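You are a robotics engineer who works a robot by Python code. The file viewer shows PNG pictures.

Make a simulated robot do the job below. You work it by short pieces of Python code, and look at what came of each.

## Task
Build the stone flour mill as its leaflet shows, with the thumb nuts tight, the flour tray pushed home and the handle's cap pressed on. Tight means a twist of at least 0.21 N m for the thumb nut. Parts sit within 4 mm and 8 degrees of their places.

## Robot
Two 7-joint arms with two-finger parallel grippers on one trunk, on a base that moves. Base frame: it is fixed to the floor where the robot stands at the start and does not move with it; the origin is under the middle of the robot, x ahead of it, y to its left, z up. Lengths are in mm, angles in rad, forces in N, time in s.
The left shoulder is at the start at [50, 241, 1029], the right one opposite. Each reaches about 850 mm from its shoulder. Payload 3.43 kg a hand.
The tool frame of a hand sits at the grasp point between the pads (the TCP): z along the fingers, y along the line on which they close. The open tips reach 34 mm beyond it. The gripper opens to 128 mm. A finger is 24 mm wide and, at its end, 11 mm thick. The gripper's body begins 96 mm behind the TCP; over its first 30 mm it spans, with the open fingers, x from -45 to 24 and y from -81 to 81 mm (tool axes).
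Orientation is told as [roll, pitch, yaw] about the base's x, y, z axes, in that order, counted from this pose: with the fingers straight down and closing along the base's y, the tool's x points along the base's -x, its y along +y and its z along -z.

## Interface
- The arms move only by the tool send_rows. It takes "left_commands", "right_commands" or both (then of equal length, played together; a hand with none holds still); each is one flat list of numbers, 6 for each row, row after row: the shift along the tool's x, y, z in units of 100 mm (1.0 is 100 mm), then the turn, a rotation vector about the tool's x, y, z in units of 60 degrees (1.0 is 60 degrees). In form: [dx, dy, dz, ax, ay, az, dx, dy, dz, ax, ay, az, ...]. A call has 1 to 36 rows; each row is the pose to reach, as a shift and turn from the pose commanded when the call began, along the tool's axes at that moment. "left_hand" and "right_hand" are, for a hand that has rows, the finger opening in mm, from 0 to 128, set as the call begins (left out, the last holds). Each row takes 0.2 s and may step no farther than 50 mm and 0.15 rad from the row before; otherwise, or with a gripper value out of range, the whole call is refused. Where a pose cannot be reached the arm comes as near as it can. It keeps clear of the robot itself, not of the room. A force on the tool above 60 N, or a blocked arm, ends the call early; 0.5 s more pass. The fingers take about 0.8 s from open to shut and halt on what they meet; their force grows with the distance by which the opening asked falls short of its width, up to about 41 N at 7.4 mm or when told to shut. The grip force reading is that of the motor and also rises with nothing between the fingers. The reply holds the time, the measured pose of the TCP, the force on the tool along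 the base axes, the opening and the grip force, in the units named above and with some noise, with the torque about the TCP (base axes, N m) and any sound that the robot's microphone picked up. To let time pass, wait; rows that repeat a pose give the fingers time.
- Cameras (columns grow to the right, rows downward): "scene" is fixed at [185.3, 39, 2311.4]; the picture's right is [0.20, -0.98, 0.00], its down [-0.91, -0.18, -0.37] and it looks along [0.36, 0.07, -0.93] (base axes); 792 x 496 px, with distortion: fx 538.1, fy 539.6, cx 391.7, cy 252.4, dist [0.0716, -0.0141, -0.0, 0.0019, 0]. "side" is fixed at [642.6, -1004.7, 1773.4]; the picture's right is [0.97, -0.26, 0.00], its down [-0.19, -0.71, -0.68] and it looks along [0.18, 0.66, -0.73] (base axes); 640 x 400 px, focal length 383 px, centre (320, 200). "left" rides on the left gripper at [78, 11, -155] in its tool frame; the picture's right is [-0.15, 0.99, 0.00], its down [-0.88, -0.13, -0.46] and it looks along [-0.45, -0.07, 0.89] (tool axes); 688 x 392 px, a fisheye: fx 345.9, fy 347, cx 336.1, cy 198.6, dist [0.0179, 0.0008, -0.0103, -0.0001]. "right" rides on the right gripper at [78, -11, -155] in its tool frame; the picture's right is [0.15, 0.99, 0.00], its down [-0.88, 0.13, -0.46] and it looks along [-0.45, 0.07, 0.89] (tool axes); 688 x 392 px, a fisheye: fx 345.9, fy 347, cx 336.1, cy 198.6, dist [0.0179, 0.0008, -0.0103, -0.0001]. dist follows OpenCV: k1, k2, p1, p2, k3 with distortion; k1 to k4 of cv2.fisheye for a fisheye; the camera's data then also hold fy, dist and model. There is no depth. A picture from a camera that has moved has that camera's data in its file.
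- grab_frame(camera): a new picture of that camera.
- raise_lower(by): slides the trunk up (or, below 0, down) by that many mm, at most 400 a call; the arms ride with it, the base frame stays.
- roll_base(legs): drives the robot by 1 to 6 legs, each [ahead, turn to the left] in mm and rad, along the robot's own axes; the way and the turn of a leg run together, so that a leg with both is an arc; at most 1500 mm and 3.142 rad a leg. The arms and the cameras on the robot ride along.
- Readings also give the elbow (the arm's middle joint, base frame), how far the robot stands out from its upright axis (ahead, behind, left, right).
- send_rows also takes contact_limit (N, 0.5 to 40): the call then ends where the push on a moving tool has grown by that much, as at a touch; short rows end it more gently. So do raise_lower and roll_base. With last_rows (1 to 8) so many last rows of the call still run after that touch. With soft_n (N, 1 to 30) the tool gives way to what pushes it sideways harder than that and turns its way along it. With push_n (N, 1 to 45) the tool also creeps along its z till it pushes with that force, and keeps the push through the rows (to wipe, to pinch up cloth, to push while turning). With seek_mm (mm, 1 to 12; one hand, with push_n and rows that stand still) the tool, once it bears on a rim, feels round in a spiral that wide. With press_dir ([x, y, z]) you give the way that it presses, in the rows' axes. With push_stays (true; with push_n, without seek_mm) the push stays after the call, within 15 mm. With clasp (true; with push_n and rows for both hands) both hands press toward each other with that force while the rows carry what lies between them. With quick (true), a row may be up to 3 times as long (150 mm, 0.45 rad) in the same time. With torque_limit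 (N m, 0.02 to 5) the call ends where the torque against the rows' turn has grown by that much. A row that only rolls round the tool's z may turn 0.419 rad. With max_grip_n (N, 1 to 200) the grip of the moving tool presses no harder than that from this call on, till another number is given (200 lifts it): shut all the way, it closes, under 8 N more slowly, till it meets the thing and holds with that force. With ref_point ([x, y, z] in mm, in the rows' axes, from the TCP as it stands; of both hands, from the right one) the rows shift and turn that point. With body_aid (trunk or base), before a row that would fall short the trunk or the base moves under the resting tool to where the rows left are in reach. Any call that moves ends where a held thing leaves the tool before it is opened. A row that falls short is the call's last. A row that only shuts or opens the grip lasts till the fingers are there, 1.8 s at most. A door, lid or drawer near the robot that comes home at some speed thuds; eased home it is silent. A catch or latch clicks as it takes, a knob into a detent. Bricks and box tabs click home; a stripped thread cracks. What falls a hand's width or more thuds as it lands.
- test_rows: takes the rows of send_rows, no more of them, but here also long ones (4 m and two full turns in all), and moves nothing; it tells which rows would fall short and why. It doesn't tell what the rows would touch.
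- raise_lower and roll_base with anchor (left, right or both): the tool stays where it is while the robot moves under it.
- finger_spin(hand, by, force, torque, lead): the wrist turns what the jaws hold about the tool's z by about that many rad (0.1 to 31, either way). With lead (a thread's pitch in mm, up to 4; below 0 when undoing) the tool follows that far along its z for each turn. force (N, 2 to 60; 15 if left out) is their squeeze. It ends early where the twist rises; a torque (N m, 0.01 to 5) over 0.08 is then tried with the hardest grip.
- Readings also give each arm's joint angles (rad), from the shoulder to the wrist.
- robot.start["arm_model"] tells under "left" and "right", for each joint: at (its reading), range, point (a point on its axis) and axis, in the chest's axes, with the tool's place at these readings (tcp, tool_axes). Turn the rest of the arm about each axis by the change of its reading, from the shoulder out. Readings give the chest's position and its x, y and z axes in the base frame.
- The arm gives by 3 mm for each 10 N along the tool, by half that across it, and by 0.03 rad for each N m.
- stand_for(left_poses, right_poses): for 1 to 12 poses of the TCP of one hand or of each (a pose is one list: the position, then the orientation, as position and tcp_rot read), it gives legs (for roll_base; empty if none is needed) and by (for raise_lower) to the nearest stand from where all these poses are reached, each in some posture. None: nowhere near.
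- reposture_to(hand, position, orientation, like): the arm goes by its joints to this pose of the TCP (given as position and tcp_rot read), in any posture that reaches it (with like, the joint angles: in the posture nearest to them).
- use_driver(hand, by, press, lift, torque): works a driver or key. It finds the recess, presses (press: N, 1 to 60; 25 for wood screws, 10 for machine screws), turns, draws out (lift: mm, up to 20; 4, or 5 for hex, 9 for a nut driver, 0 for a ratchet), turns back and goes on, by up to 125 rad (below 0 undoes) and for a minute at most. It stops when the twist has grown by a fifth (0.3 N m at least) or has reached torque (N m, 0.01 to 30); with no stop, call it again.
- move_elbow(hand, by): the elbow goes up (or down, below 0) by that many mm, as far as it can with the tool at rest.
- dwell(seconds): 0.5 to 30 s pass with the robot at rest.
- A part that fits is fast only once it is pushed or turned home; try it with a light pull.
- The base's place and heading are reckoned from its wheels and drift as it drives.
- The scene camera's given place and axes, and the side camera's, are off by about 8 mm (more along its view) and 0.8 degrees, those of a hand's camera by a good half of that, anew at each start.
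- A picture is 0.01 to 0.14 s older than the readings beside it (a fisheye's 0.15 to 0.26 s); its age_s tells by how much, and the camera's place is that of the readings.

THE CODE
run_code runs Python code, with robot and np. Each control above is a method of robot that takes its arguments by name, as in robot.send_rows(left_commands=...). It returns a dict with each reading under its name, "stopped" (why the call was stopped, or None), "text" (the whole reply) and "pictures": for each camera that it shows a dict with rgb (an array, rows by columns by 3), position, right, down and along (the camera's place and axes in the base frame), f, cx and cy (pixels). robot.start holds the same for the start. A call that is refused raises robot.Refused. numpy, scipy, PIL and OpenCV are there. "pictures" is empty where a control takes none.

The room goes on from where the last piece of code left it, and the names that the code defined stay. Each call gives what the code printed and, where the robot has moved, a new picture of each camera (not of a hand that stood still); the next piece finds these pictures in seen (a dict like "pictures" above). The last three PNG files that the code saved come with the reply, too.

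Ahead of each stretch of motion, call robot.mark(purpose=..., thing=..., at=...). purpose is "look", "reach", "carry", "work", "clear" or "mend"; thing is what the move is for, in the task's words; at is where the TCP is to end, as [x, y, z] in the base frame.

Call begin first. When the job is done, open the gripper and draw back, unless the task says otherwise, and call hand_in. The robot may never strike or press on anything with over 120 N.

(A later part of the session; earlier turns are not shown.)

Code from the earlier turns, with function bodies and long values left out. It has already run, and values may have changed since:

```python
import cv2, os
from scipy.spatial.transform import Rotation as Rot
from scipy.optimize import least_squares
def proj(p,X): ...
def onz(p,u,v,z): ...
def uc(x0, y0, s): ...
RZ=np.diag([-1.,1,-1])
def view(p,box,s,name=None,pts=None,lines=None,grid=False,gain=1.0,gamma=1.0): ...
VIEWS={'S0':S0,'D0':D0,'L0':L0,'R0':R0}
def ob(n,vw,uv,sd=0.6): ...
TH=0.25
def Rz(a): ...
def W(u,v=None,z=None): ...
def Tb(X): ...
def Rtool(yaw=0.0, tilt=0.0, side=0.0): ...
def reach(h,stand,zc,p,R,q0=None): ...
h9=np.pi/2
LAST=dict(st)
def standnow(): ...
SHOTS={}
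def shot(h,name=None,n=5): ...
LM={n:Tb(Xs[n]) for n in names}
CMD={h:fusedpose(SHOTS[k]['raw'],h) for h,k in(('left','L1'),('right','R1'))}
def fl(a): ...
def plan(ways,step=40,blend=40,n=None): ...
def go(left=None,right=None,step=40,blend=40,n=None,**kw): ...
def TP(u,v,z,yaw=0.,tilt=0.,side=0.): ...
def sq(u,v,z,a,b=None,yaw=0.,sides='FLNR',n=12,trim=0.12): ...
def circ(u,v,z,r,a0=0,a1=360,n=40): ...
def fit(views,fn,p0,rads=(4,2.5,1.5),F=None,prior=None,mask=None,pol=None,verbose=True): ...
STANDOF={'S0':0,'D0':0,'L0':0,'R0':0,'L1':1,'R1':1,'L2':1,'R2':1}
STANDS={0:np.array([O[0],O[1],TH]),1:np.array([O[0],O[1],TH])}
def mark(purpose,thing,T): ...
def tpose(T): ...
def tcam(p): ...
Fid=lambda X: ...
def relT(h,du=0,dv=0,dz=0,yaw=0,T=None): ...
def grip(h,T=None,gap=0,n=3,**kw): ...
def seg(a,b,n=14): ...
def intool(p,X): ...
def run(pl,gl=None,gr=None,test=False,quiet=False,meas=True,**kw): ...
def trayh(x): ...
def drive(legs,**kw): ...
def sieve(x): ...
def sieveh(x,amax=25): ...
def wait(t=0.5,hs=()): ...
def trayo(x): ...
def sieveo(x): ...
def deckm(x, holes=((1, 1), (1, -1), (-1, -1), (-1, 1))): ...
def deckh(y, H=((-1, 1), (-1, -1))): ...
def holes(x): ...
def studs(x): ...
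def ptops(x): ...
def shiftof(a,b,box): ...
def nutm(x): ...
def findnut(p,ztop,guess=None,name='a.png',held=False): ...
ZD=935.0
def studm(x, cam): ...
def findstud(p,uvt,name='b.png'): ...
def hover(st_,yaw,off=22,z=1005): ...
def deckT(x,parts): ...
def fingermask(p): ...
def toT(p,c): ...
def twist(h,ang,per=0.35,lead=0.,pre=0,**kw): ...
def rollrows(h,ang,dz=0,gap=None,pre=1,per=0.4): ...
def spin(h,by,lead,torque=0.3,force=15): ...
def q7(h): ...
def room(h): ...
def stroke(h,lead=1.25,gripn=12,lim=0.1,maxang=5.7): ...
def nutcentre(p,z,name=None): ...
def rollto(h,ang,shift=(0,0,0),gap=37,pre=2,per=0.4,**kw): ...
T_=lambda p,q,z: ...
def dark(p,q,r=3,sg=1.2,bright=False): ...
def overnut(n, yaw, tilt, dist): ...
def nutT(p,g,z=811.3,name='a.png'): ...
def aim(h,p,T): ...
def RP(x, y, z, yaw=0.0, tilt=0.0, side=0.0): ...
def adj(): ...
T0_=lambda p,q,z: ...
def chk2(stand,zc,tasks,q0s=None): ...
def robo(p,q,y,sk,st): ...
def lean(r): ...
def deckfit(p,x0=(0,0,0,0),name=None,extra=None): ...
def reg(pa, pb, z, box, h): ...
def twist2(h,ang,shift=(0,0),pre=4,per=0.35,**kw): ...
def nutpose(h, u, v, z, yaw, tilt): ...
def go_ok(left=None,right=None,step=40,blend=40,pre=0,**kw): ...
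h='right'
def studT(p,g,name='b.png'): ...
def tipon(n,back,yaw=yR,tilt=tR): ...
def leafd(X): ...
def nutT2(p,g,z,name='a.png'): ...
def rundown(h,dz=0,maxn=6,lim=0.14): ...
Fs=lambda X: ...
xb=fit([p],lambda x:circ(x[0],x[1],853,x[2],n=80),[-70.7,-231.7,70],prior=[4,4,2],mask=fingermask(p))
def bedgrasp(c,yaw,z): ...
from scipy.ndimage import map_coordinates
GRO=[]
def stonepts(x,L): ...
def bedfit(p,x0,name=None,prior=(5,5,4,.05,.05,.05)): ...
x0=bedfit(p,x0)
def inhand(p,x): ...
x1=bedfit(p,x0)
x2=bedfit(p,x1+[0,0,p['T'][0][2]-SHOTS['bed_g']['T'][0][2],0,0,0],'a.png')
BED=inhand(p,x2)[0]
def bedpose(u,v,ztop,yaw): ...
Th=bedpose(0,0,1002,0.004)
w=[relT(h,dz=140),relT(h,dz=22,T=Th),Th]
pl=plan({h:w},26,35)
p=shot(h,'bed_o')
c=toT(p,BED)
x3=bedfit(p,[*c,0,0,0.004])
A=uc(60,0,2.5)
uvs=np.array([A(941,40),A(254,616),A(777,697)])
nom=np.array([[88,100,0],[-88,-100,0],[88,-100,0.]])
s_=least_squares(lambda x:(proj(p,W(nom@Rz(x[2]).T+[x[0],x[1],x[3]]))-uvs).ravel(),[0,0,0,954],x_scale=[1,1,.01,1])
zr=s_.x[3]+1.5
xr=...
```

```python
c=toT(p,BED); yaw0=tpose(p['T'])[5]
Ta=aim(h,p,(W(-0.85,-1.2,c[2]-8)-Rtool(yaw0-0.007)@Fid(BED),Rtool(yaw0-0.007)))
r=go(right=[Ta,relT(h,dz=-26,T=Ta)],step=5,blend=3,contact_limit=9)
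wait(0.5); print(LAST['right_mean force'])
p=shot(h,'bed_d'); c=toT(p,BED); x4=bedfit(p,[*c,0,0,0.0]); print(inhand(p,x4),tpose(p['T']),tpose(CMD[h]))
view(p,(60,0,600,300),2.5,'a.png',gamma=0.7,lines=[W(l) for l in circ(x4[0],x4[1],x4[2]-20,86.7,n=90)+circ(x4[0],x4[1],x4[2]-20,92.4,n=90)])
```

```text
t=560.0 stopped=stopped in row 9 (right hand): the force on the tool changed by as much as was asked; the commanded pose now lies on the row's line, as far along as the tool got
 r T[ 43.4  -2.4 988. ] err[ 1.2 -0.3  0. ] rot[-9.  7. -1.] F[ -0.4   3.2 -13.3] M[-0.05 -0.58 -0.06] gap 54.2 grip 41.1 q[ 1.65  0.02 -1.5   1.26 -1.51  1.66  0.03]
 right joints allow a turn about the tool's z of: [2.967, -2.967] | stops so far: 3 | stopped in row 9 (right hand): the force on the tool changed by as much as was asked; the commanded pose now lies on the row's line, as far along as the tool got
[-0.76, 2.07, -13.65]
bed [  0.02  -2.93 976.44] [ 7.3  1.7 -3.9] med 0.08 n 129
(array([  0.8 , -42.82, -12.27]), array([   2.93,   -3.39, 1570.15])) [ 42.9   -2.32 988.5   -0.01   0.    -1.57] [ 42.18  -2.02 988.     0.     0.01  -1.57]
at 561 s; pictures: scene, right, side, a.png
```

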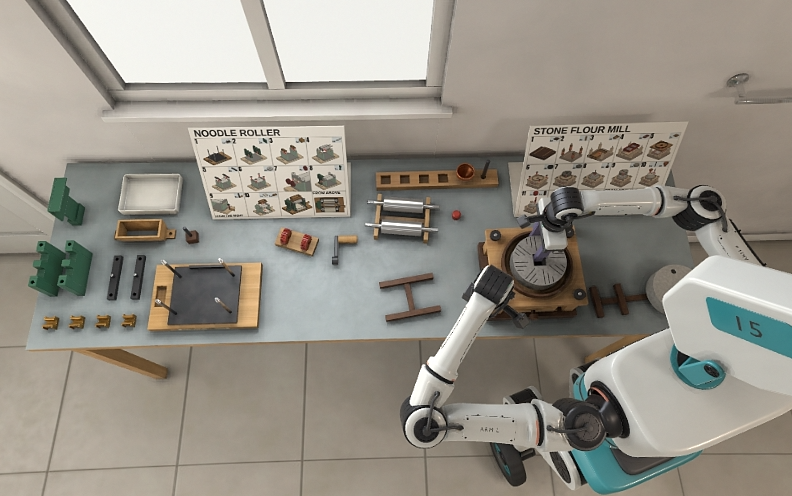

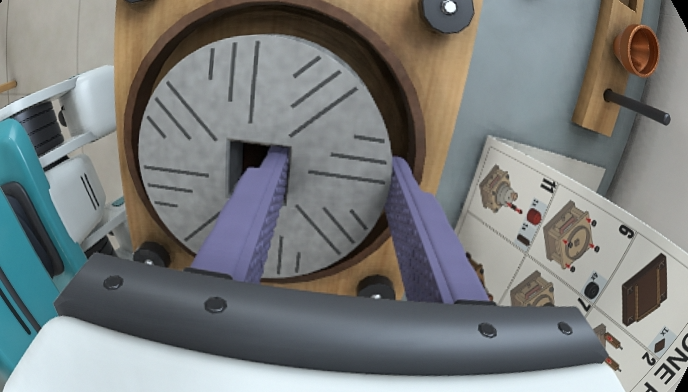

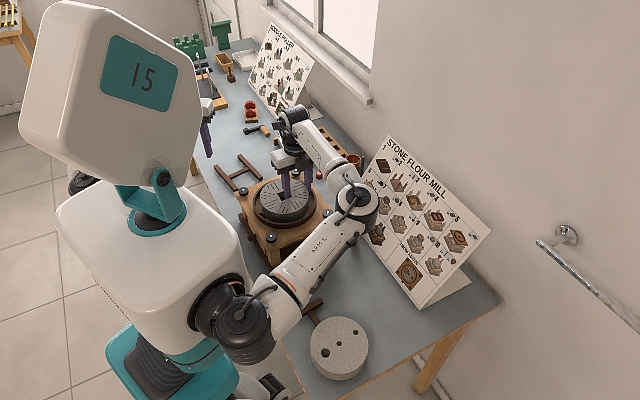

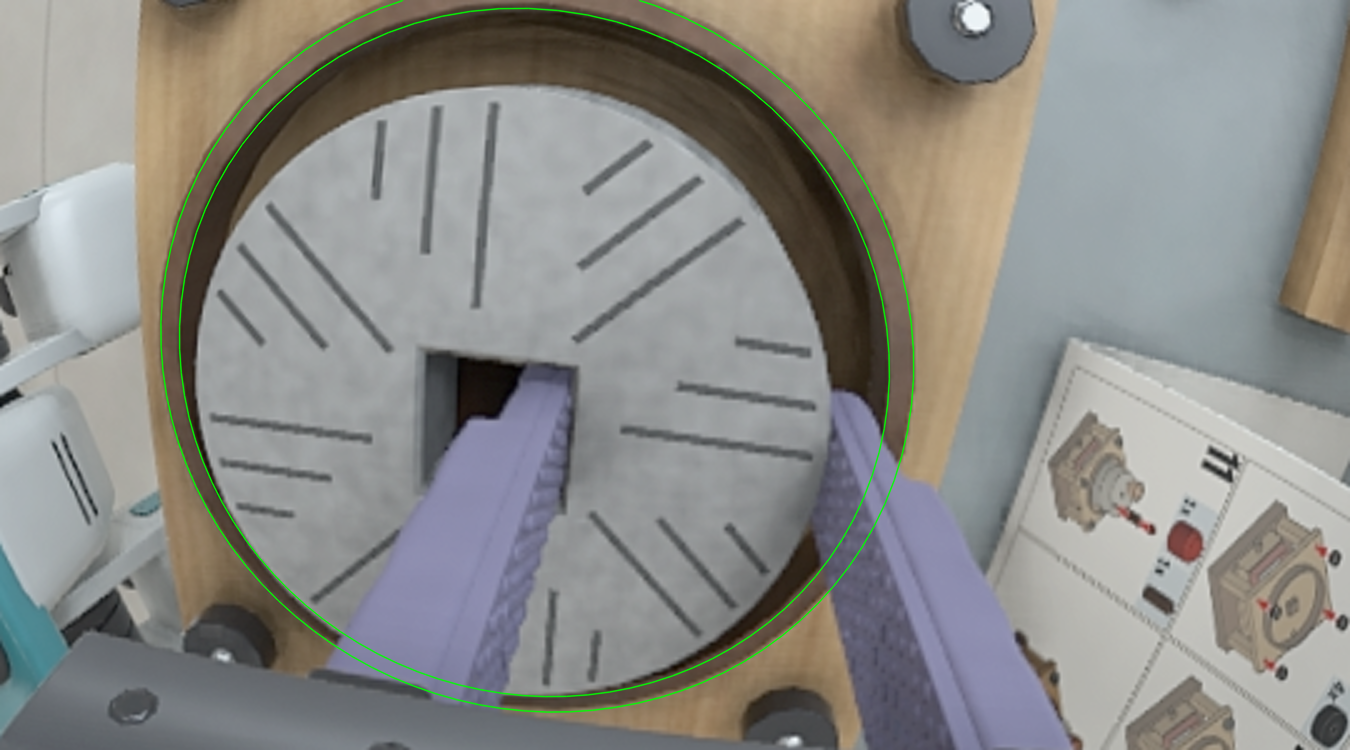

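```python
r=run({h:[relT(h,dz=-1.5),relT(h,dz=-3),relT(h,dz=-3)]},meas=False)
print(r.get('right_mean force'),r['right_contact_force'])
```

```text
t=561.2 stopped=None
 r T[ 43.5  -2.3 988. ] err[ 1.3 -0.3  3. ] rot[-8.  7. -2.] F[-0.   2.9 -6.5] M[-0.37 -0.59 -0.03] gap 54.2 grip 40.7 q[ 1.65  0.02 -1.5   1.26 -1.51  1.66  0.03]
 right joints allow a turn about the tool's z of: [2.967, -2.967] | stops so far: 3
None [-0.9, 2.8, -6.5]
at 561 s; pictures: scene, side
```

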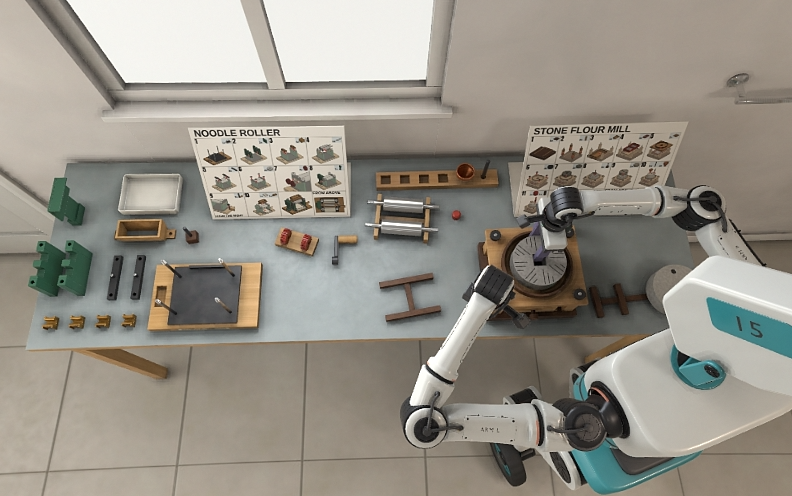

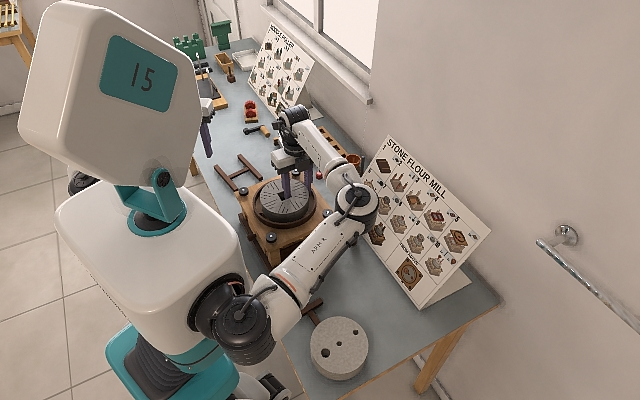

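```python
Tr=RP(410,-370,1085,-1.48); mark('clear','bed stone',Tr)
T1=relT(h,du=0.6,dz=2.5)
r=run({h:[T1]*3+[relT(h,dz=k,T=T1) for k in(5,15,30,45,55)]},gr=61)
wait(0.5,[h]); p=shot(h,'bed_e'); x5=bedfit(p,[0,-2,975.5,0,0,0]); 
xr=fit([p],lambda x:circ(x[0],x[1],x[2],92.4,n=90)+circ(x[0],x[1],x[2],86.7,n=90),[x5[0],x5[1],956],prior=[4,4,3],rads=(3,2,1.2),mask=fingermask(p))
view(p,(100,0,500,300),3,'a.png',gamma=0.7,lines=[W(l) for l in circ(xr[0],xr[1],xr[2],86.7,n=90)+circ(xr[0],xr[1],xr[2],92.4,n=90)+stonepts(x5,circ(0,0,0,70,n=80))]); print(x5[2]-xr[2])
```

```text
t=563.9 stopped=None
 r T[  42.8   -1.3 1042.3] err[-0.   0.7 -0.2] rot[ 2. -1. -2.] F[-0.4  0.  -0.2] M[ 0.03  0.   -0.03] gap 61.2 grip 0.0 q[ 1.74  0.01 -1.44  1.22 -1.46  1.74  0.01]
 right joints allow a turn about the tool's z of: [2.967, -2.967] | stops so far: 3
bed [ -0.25  -1.75 975.71] [ 1.2  1.4 -6.7] med 0.09 n 132
fit [-0.561, -0.887, 956.113] med 0.21 px, used 135/180
19.598559053725012
at 564 s; pictures: scene, right, side, a.png
```

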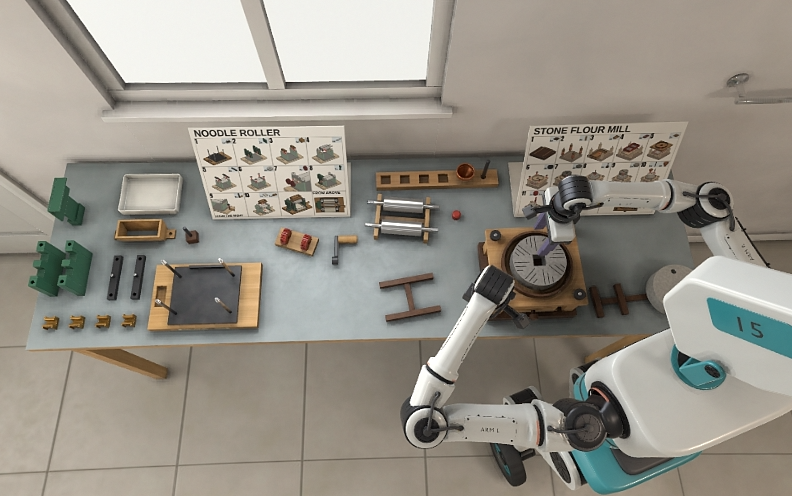

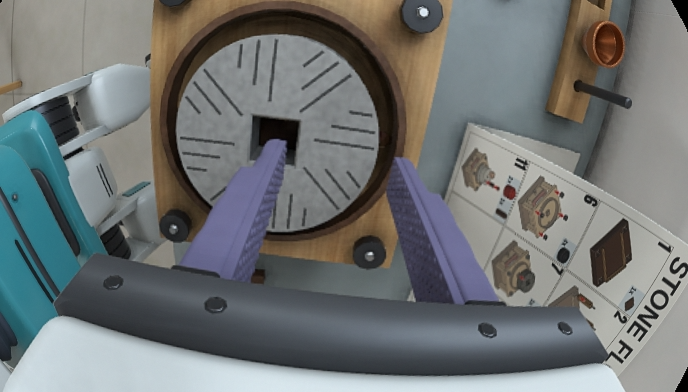

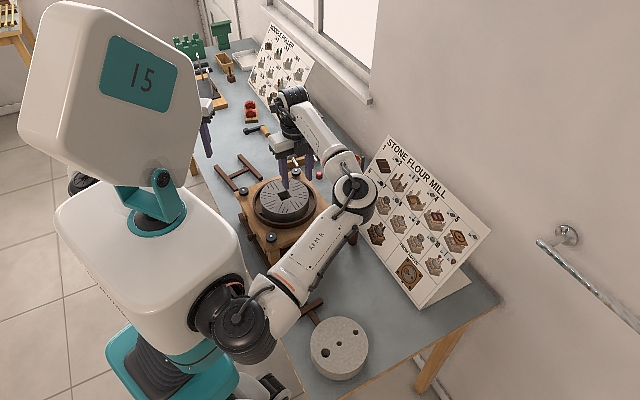

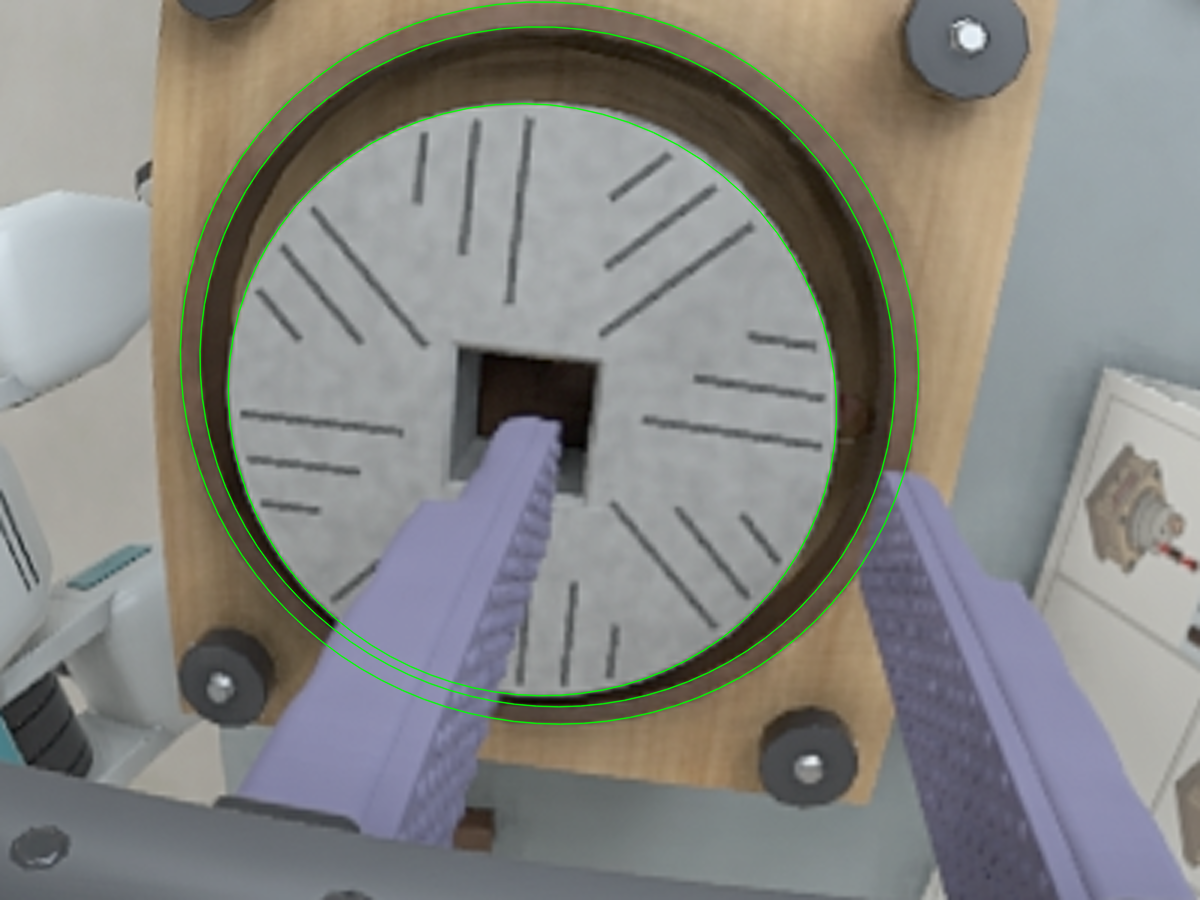

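```python
def clasp_pose(c,zc,al,beta=0.3,gap=50):
    # the hand stands at angle al from the stone's middle, camera inward, leaning outward; tips' inner corners on the rim at height zc
    R=Rtool(al,-beta); x=np.sqrt(70**2-(gap/2)**2); P=np.array([c[0]+x*np.cos(al),c[1]+x*np.sin(al),zc])
    return (W(P)-R@Fid([-12,0,-33]),R)
def sweep(stand,zc,a0,beta=0.3,verbose=False):
    path=[((-57,-408),836,0),((-57,-408),1000,0.1),((-30,-200),1065,0.55),((0,0),1065,1),((0,0),1000,1)]; out={}
    for h_,off in(('right',0),('left',np.pi)):
        qs=[];worst=0; q=np.array([1.8,0.6,-1.7,1.6,-1.3,1.4,0.]); 
        for i,(c,z,f) in enumerate(path):
            T=clasp_pose(c,z,a0+off-1.642*f,beta); best=None
            for q7_ in((-2,0,2) if i==0 else (q[6],)):
                q0=q.copy(); q0[6]=q7_; q1,ep,er,pts=reach(h_,stand,zc,T[0],T[1],q0)
                if best is None or ep+200*er<best[0]-1: best=(ep+200*er,q1,pts)
            worst=max(worst,best[0]); q=best[1]; qs.append(q)
            if verbose: print(h_[0],q,round(best[0],1),best[2][3].round())
        out[h_]=(round(worst,1),np.round(np.array(qs).min(0),2),np.round(np.array(qs).max(0),2))
    return out
for stand,zc in(((-470,-205,0),1175),((-470,-205,0),1215)):
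    for a0 in(-0.75,):
        print(stand,zc,a0); sweep(stand,zc,a0,verbose=True)
```

```text
(-470, -205, 0) 1175 -0.75
r [ 1.57  0.82 -1.85  1.41 -1.23  1.38 -1.87] 0.0 [-194. -659. 1170.]
r [ 1.87  0.91 -1.76  1.5  -1.09  1.65 -1.63] 0.0 [-223. -679. 1232.]
r [ 2.07  0.65 -1.75  1.79 -1.04  1.34 -0.38] 0.2 [-191. -617. 1297.]
r [ 2.24 -0.09 -1.81  1.47 -1.07  1.15  0.72] 0.0 [-176. -398. 1361.]
r [ 2.17 -0.12 -1.91  1.55 -1.16  1.02  0.8 ] 0.1 [-163. -390. 1341.]
l [ 1.63 -0.13 -1.89  1.72 -1.86  1.12  1.2 ] 0.0 [-115.  -22. 1186.]
l [ 1.89 -0.   -1.6   1.74 -1.49  1.29  0.85] 0.0 [-126.   15. 1272.]
l [ 1.81  0.64 -1.44  1.69 -1.18  1.56 -0.54] 0.0 [-167.  204. 1240.]
l [ 1.78  0.6  -1.45  0.97 -1.27  1.98 -1.91] 0.0 [-159.  195. 1232.]
l [ 1.66  0.66 -1.47  1.07 -1.29  1.85 -1.9 ] 0.1 [-163.  209. 1201.]
(-470, -205, 0) 1215 -0.75
r [ 1.5   0.79 -1.87  1.37 -1.25  1.3  -1.9 ] 0.1 [-189. -653. 1192.]
r [ 1.81  0.92 -1.79  1.53 -1.13  1.57 -1.64] 0.0 [-222. -682. 1258.]
r [ 2.    0.66 -1.78  1.84 -1.12  1.26 -0.37] 0.0 [-185. -621. 1319.]
r [ 2.15 -0.1  -1.83  1.53 -1.18  1.11  0.8 ] 0.0 [-161. -397. 1379.]
r [ 2.07 -0.13 -1.93  1.58 -1.28  0.98  0.87] 0.1 [-149. -387. 1356.]
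l [ 1.5  -0.13 -1.91  1.68 -1.98  1.12  1.2 ] 0.0 [-116.  -22. 1186.]
l [ 1.78 -0.01 -1.63  1.76 -1.61  1.28  0.89] 0.0 [-117.   13. 1279.]
l [ 1.75  0.66 -1.47  1.74 -1.24  1.49 -0.54] 0.0 [-167.  210. 1262.]
l [ 1.71  0.64 -1.47  1.04 -1.28  1.9  -1.9 ] 0.0 [-162.  205. 1254.]
l [ 1.6   0.67 -1.49  1.1  -1.31  1.78 -1.92] 0.1 [-165.  214. 1225.]
at 564 s; pictures: none, as the robot has not moved
```

```python
robot.mark(purpose='reach',thing='spindle',at=fl(W(176,979,868).round(1)))
r=go_ok(right=[Tr],step=42,gr=40)
if not r['stopped']:
    st=standnow(); r=drive([[0,float(1.66-st[2])],[800,0]]); print(lean(r))
    wait(0.5,['left','right']); pr_=shot('right','r10a')
    view(pr_,(0,0,688,300),2,'a.png',pts=W(np.array([LM[k] for k in('spindle','nbFR','nbNR','nleafBL','bar1F','nbFL','barp1','bar2F','htab','nbNL')])))
```

```text
t=567.5 stopped=None
 r T[ 126.3 -418.8 1084.1] err[ 1.2  1.6 -0.9] rot[ 0.  0. -2.] F[ 0.5 -0.4  0.4] M[-0.01 -0.04  0.  ] gap 40.0 grip 0.0 q[ 1.84  1.2  -1.42  1.8  -1.37  1.94 -1.01]
 right joints allow a turn about the tool's z of: [4.014, -1.92] | stops so far: 3
t 575.0 stopped None stand [-450.27  575.01    1.66] chest z 1169.4
[]
at 575 s; pictures: scene, right, left, side, a.png
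```

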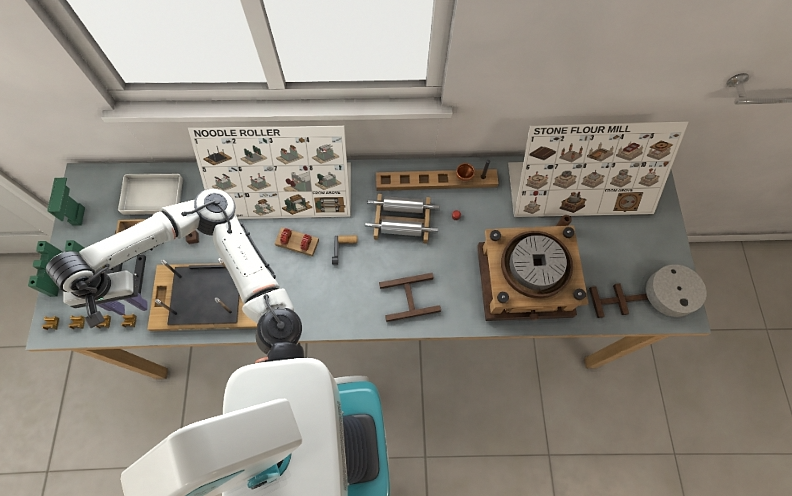

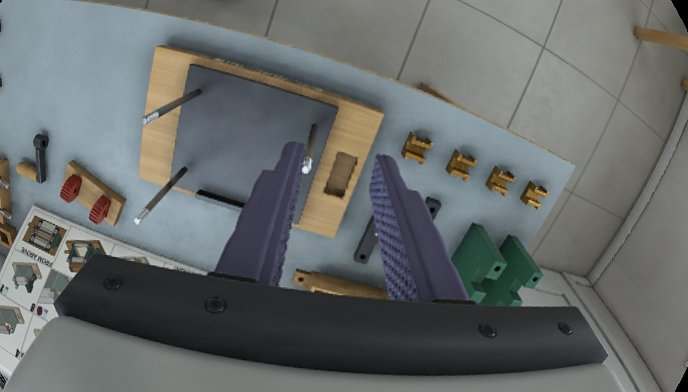

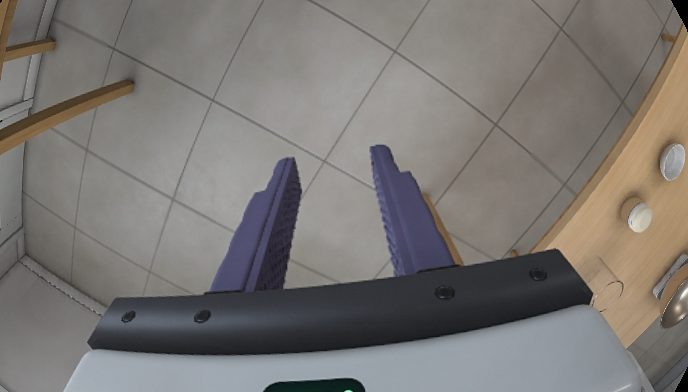

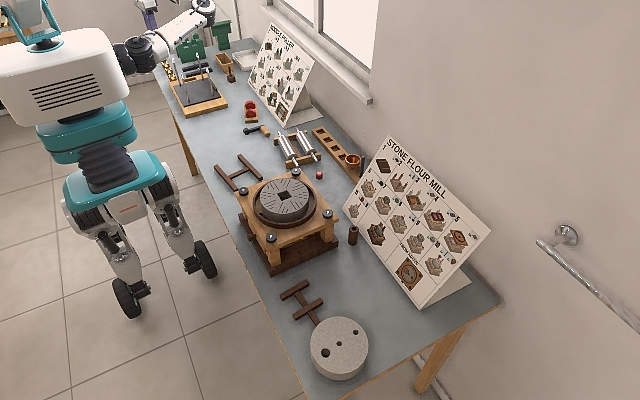

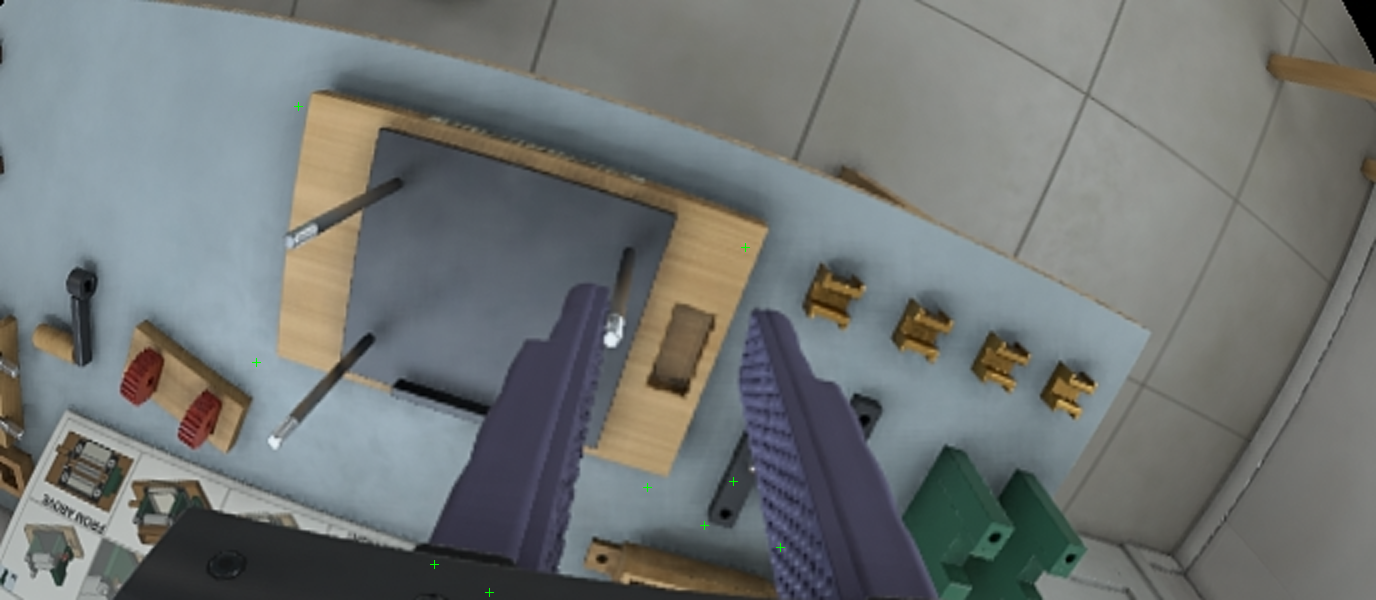

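```python
A=uc(0,0,2); STANDS[10]=STANDS[9].copy(); VIEWS['r10a']=pr_; STANDOF['r10a']=10
for n,q in {'nbNR':(312,95),'nbFR':(278,356),'nbFL':(668,474),'nbNL':(768,229),'bar1F':(725,513),'pl1N':(995,537),'pl2N':(1072,558)}.items(): ob(n,'r10a',A(*q),0.8)
adj()
def rodover(c,z,yaw): return TP(c[0],c[1],z,yaw)
Th=TP(176.5,979,935,0.17); w=[TP(120,985,1060,0.17),relT(h,dz=70,T=Th),Th]
print(tpose(CMD[h]))
r=go_ok(right=[relT(h,dz=120,T=Th),Th],step=36,blend=50)
wait(0.5,[h]); p=shot(h,'sp_h')
view(p,(270,90,410,210),8,'a.png',gamma=0.7,pts=W(np.array([[176.5,979,877]])),lines=[W(l) for l in sq(176.5,979,825,30,yaw=0.17,trim=0)])
```

```text
rms 0.56 fing [11.62 33.45]
 outlier l8a baseNL [ 4.39 -1.94]
 outlier r8a baseNR [2.69 3.08]
O [ 759.05 -224.55    0.  ] TH 0.3139 stand [-444.38  573.18    1.64]
[-105.02 1009.14 1083.95   -0.     -0.01    0.16]
t=578.4 stopped=None
 r T[175.9 980.4 933.5] err[-0.6  1.4 -1.5] rot[-0.  1. -4.] F[-0.5 -0.   0.2] M[ 0.01  0.01 -0.02] gap 40.0 grip 0.1 q[ 1.5   1.55 -1.5   1.28 -1.57  1.57 -1.93]
 right joints allow a turn about the tool's z of: [4.887, -1.047] | stops so far: 3
at 579 s; pictures: scene, right, side, a.png
```

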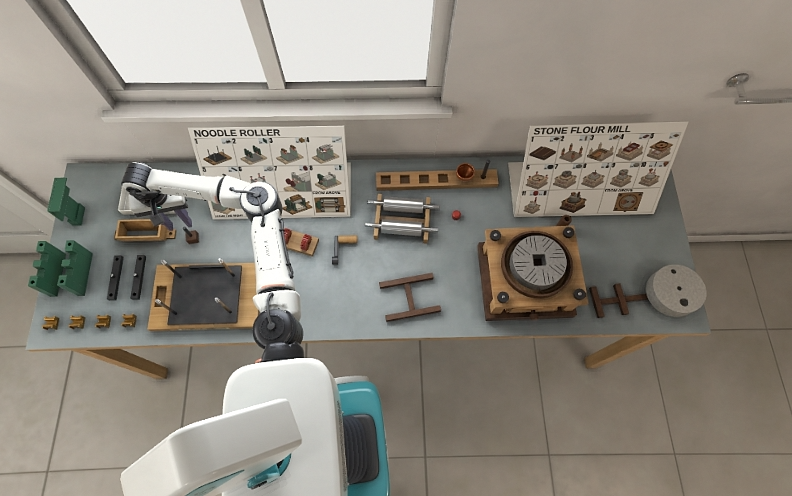

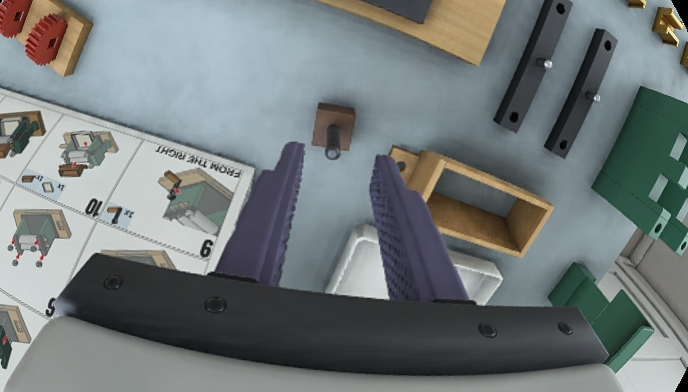

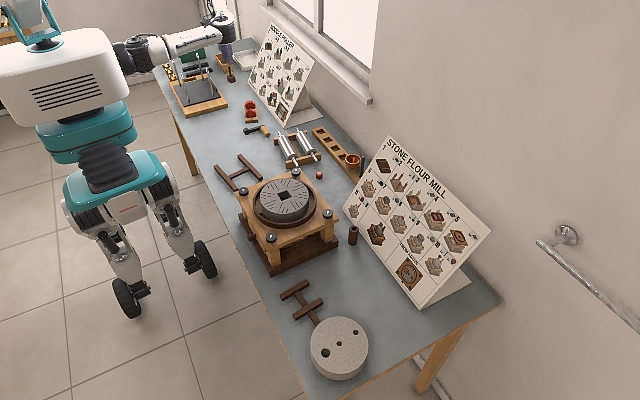

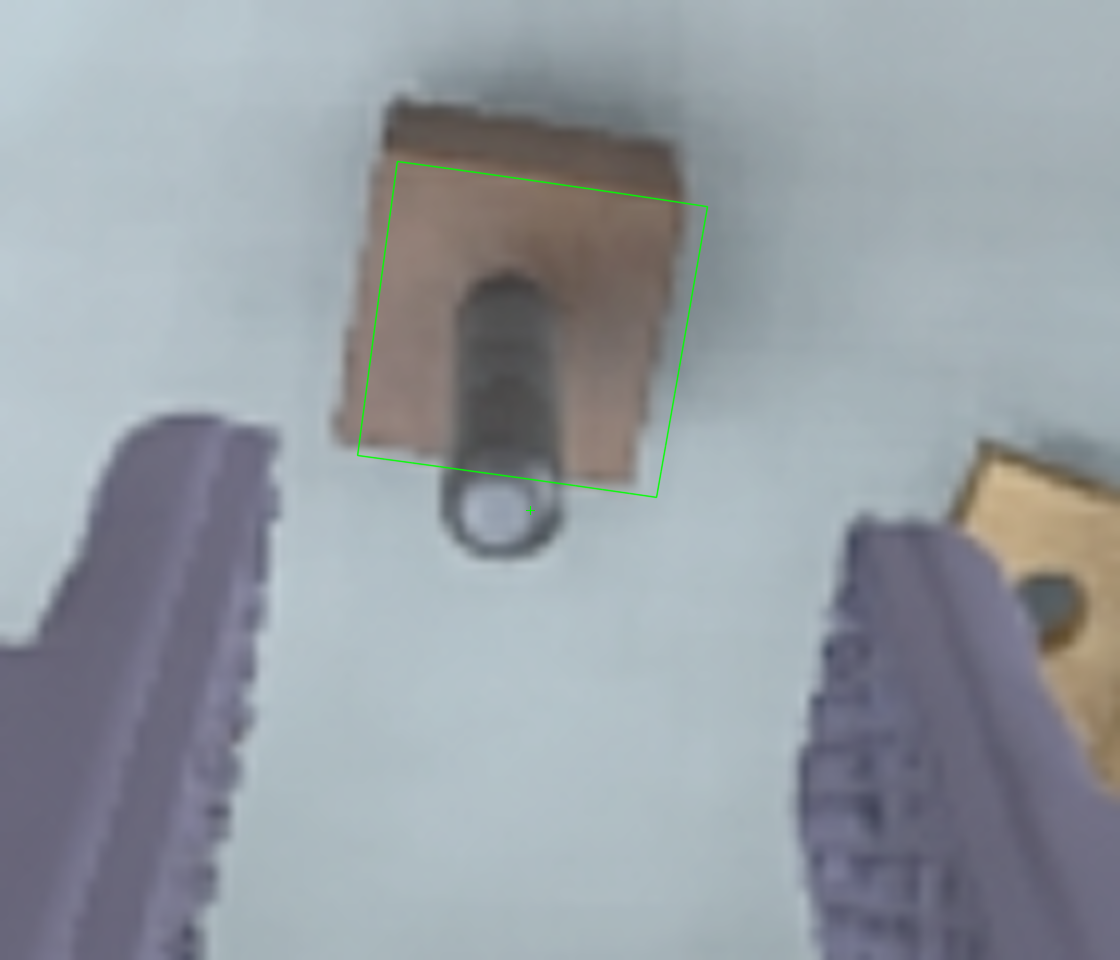

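```python
def spfit(p,x0,name='a.png',zp=1.0):
    f=lambda x:sq(x[0],x[1],x[3],30,yaw=x[2],sides='LRN')+[seg([15,-13,0],[15,-7,0],5)@Rz(x[2]).T+[x[0],x[1],x[3]],seg([15,7,0],[15,13,0],5)@Rz(x[2]).T+[x[0],x[1],x[3]]]
    x=fit([p],f,x0,prior=[4,4,0.1,zp],rads=(4,2,1.2),mask=fingermask(p)); uv=proj(p,W(x[0],x[1],x[3]))[0]
    view(p,(uv[0]-55,uv[1]-45,uv[0]+55,uv[1]+55),8,name,gamma=0.7,lines=[W(l) for l in f(x)+sq(x[0],x[1],x[3]-28,30,yaw=x[2],sides='N')]); return x
xs=spfit(p,[175.5,976.5,0.17,825]); print(tpose(p['T']), Tb(onz(p,*uc(270,90,8)(497,510),877)))
Tg=aim(h,p,TP(xs[0],xs[1],869.5,xs[2]))
r=go(right=[relT(h,dz=45,T=Tg),Tg],step=16,blend=6,gr=30)
r=grip(h,gap=0,n=4); p=shot(h,'sp_g'); view(p,(270,90,410,210),7,'b.png',gamma=0.7); print(tpose(p['T']))
```

```text
fit [176.3, 976.671, 0.143, 825.307] med 0.21 px, used 46/46
[176.42 980.01 934.14  -0.     0.     0.17] [177.28 976.52 877.  ]
t=580.6 stopped=None
 r T[175.7 975.7 870. ] err[-0.2 -0.6  0.6] rot[-0.  1.  2.] F[-0.1 -0.5  0.8] M[-0.01  0.01 -0.02] gap 30.0 grip 0.1 q[ 1.37  1.54 -1.58  1.28 -1.51  1.37 -1.92]
 right joints allow a turn about the tool's z of: [4.887, -1.047] | stops so far: 3
t=582.0 stopped=None
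 r T[175.7 975.7 869.9] err[-0.2 -0.5  0.4] rot[-0.  1.  2.] F[0.3 0.1 1. ] M[-0.   -0.01  0.01] gap 8.9 grip 40.8 q[ 1.37  1.54 -1.58  1.28 -1.51  1.37 -1.92]
 right joints allow a turn about the tool's z of: [4.887, -1.047] | stops so far: 3
[175.58 975.64 869.72   0.     0.     0.15]
at 582 s; pictures: scene, right, side, a.png, b.png
```

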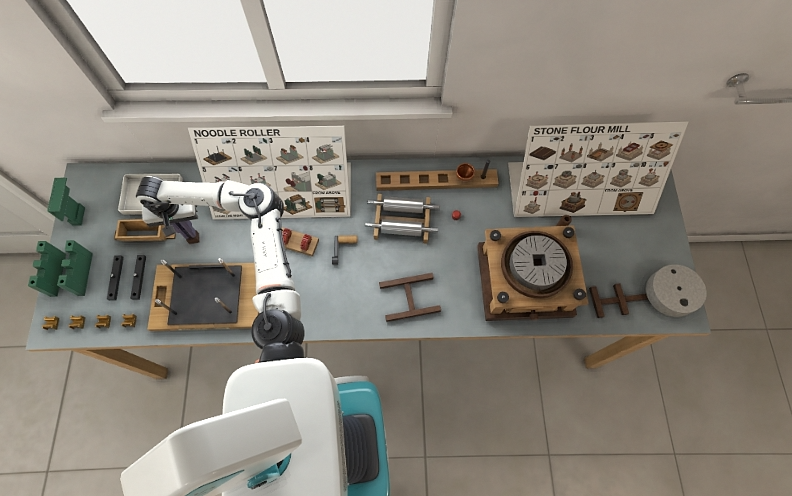

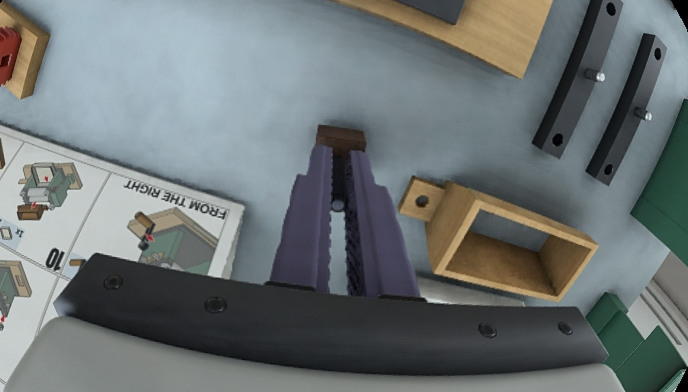

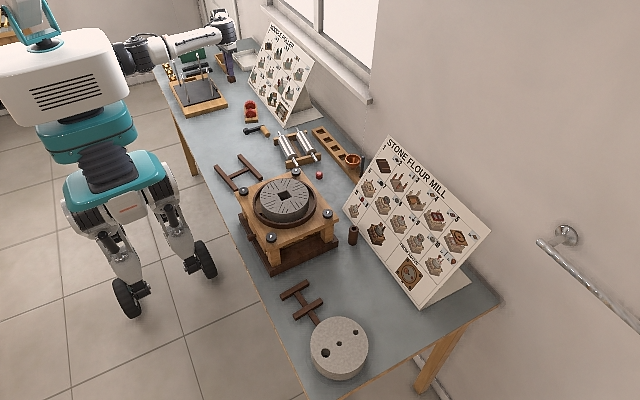

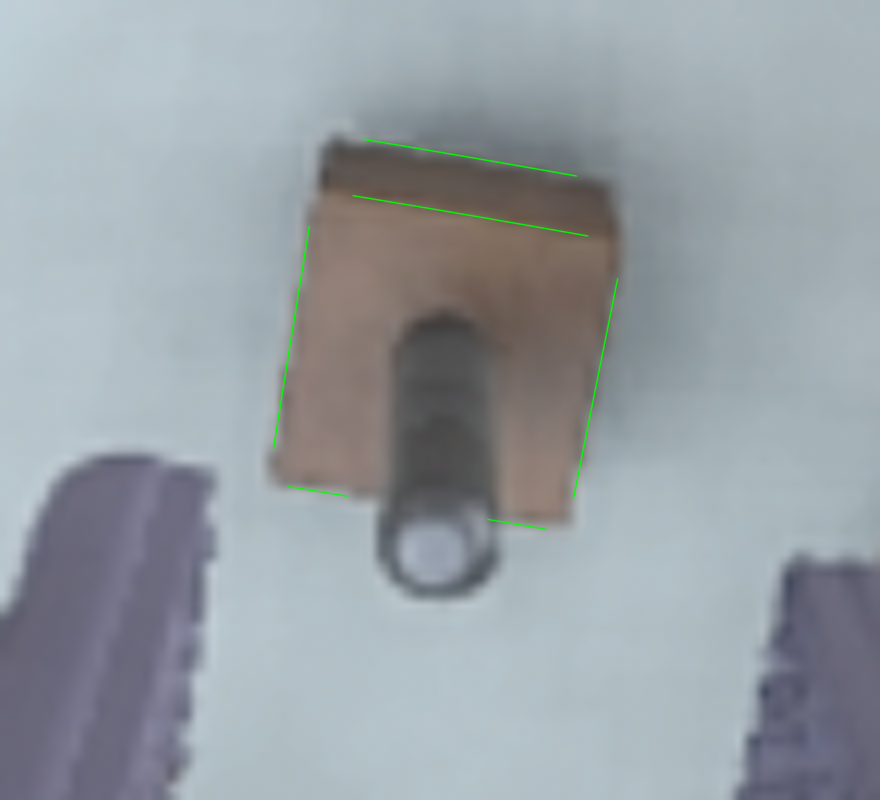

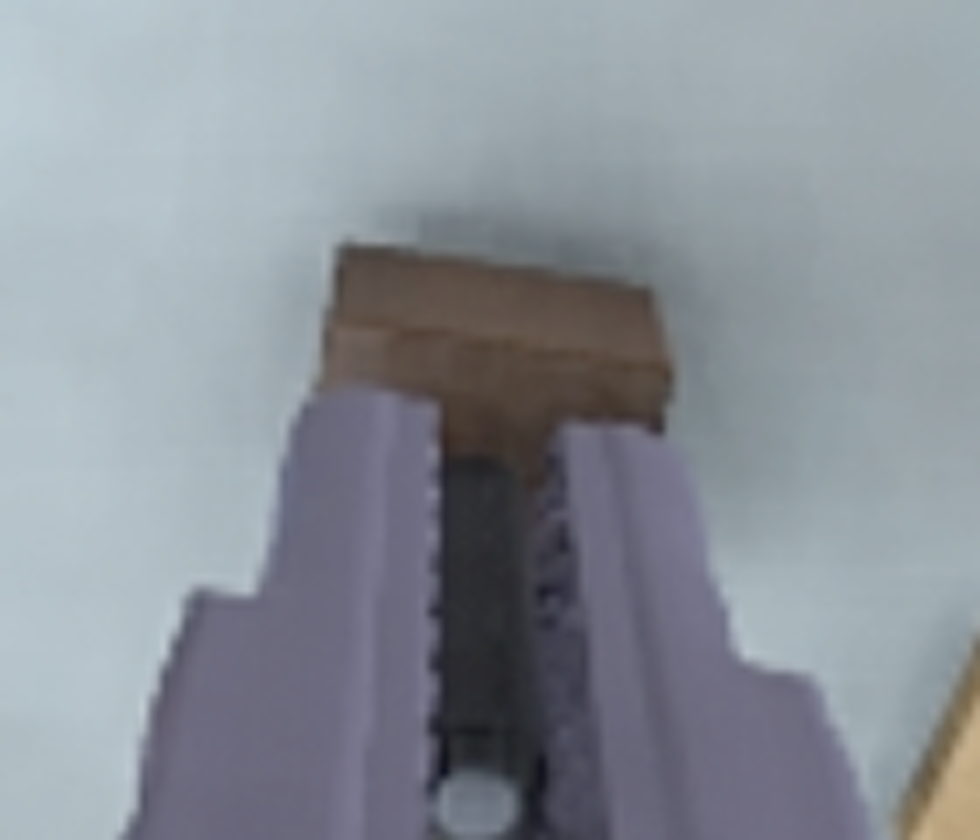

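```python
def blockface(x): # near face of the block: x = a,l,yaw,ztop in the hand's upright axes
    L=[seg([-15,-12,0],[-15,12,0]),seg([-15,-12,-28],[-15,12,-28]),seg([-15,15,-3],[-15,15,-25],10),seg([-15,-15,-3],[-15,-15,-25],10)]
    return [l@Rz(x[2]).T+[x[0],x[1],x[3]] for l in L]
def blockfit(p,x0,name='a.png'):
    q=tcam(p); x=fit([q],blockface,x0,F=Fid,prior=[3,3,0.1,0.3],rads=(3,2,1.2)); view(q,(300,110,385,180),10,name,gamma=0.7,lines=[Fid(l) for l in blockface(x)]); return x
c=intool(p,[xs[0],xs[1],825.3]); print(c); SP=blockfit(p,[c[0],0,0,c[2]])
Tr=RP(225,-455,1095,-1.55); mark('carry','spindle',TP(0,0,1019.5))
r=go_ok(right=[relT(h,dz=120),relT(h,du=-30,dv=-20,dz=215),Tr],step=40,blend=60)
if not r['stopped']:
    st=standnow(); tgt=np.array([-462,-205.]); a=np.arctan2(*(st[:2]-tgt)[::-1])
    r=drive([[0,float(a-st[2])],[-float(np.linalg.norm(tgt-st[:2])),0]]); print(lean(r))
    wait(0.5,['left','right']); pr_=shot('right','r11a')
    view(pr_,(0,0,688,300),2,'b.png',pts=W(np.array([[a*88,b*100,953] for a in(1,-1) for b in(1,-1)]+[[0,0,975]]+[LM[k] for k in('run c','run s','run b','grip','cap','leafBL','leafBR')])))
```

```text
[  0.96   0.9  -44.42]
fit [1.458, 0.019, -0.005, -44.501] med 0.19 px, used 36/48
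t=586.7 stopped=None
 r T[  -7.6  831.3 1094.1] err[-1.   1.2 -0.9] rot[-5.  2. -3.] F[-0.2 -0.2 -1.3] M[0.03 0.01 0.  ] gap 8.7 grip 41.1 q[ 0.9   2.17 -0.58  2.17 -1.04  1.69 -1.37]
 right joints allow a turn about the tool's z of: [4.538, -1.745] | stops so far: 3
t 591.3 stopped None stand [-461.92 -211.45    1.56] chest z 1171.3
[]
at 592 s; pictures: scene, right, left, side, a.png, b.png
```

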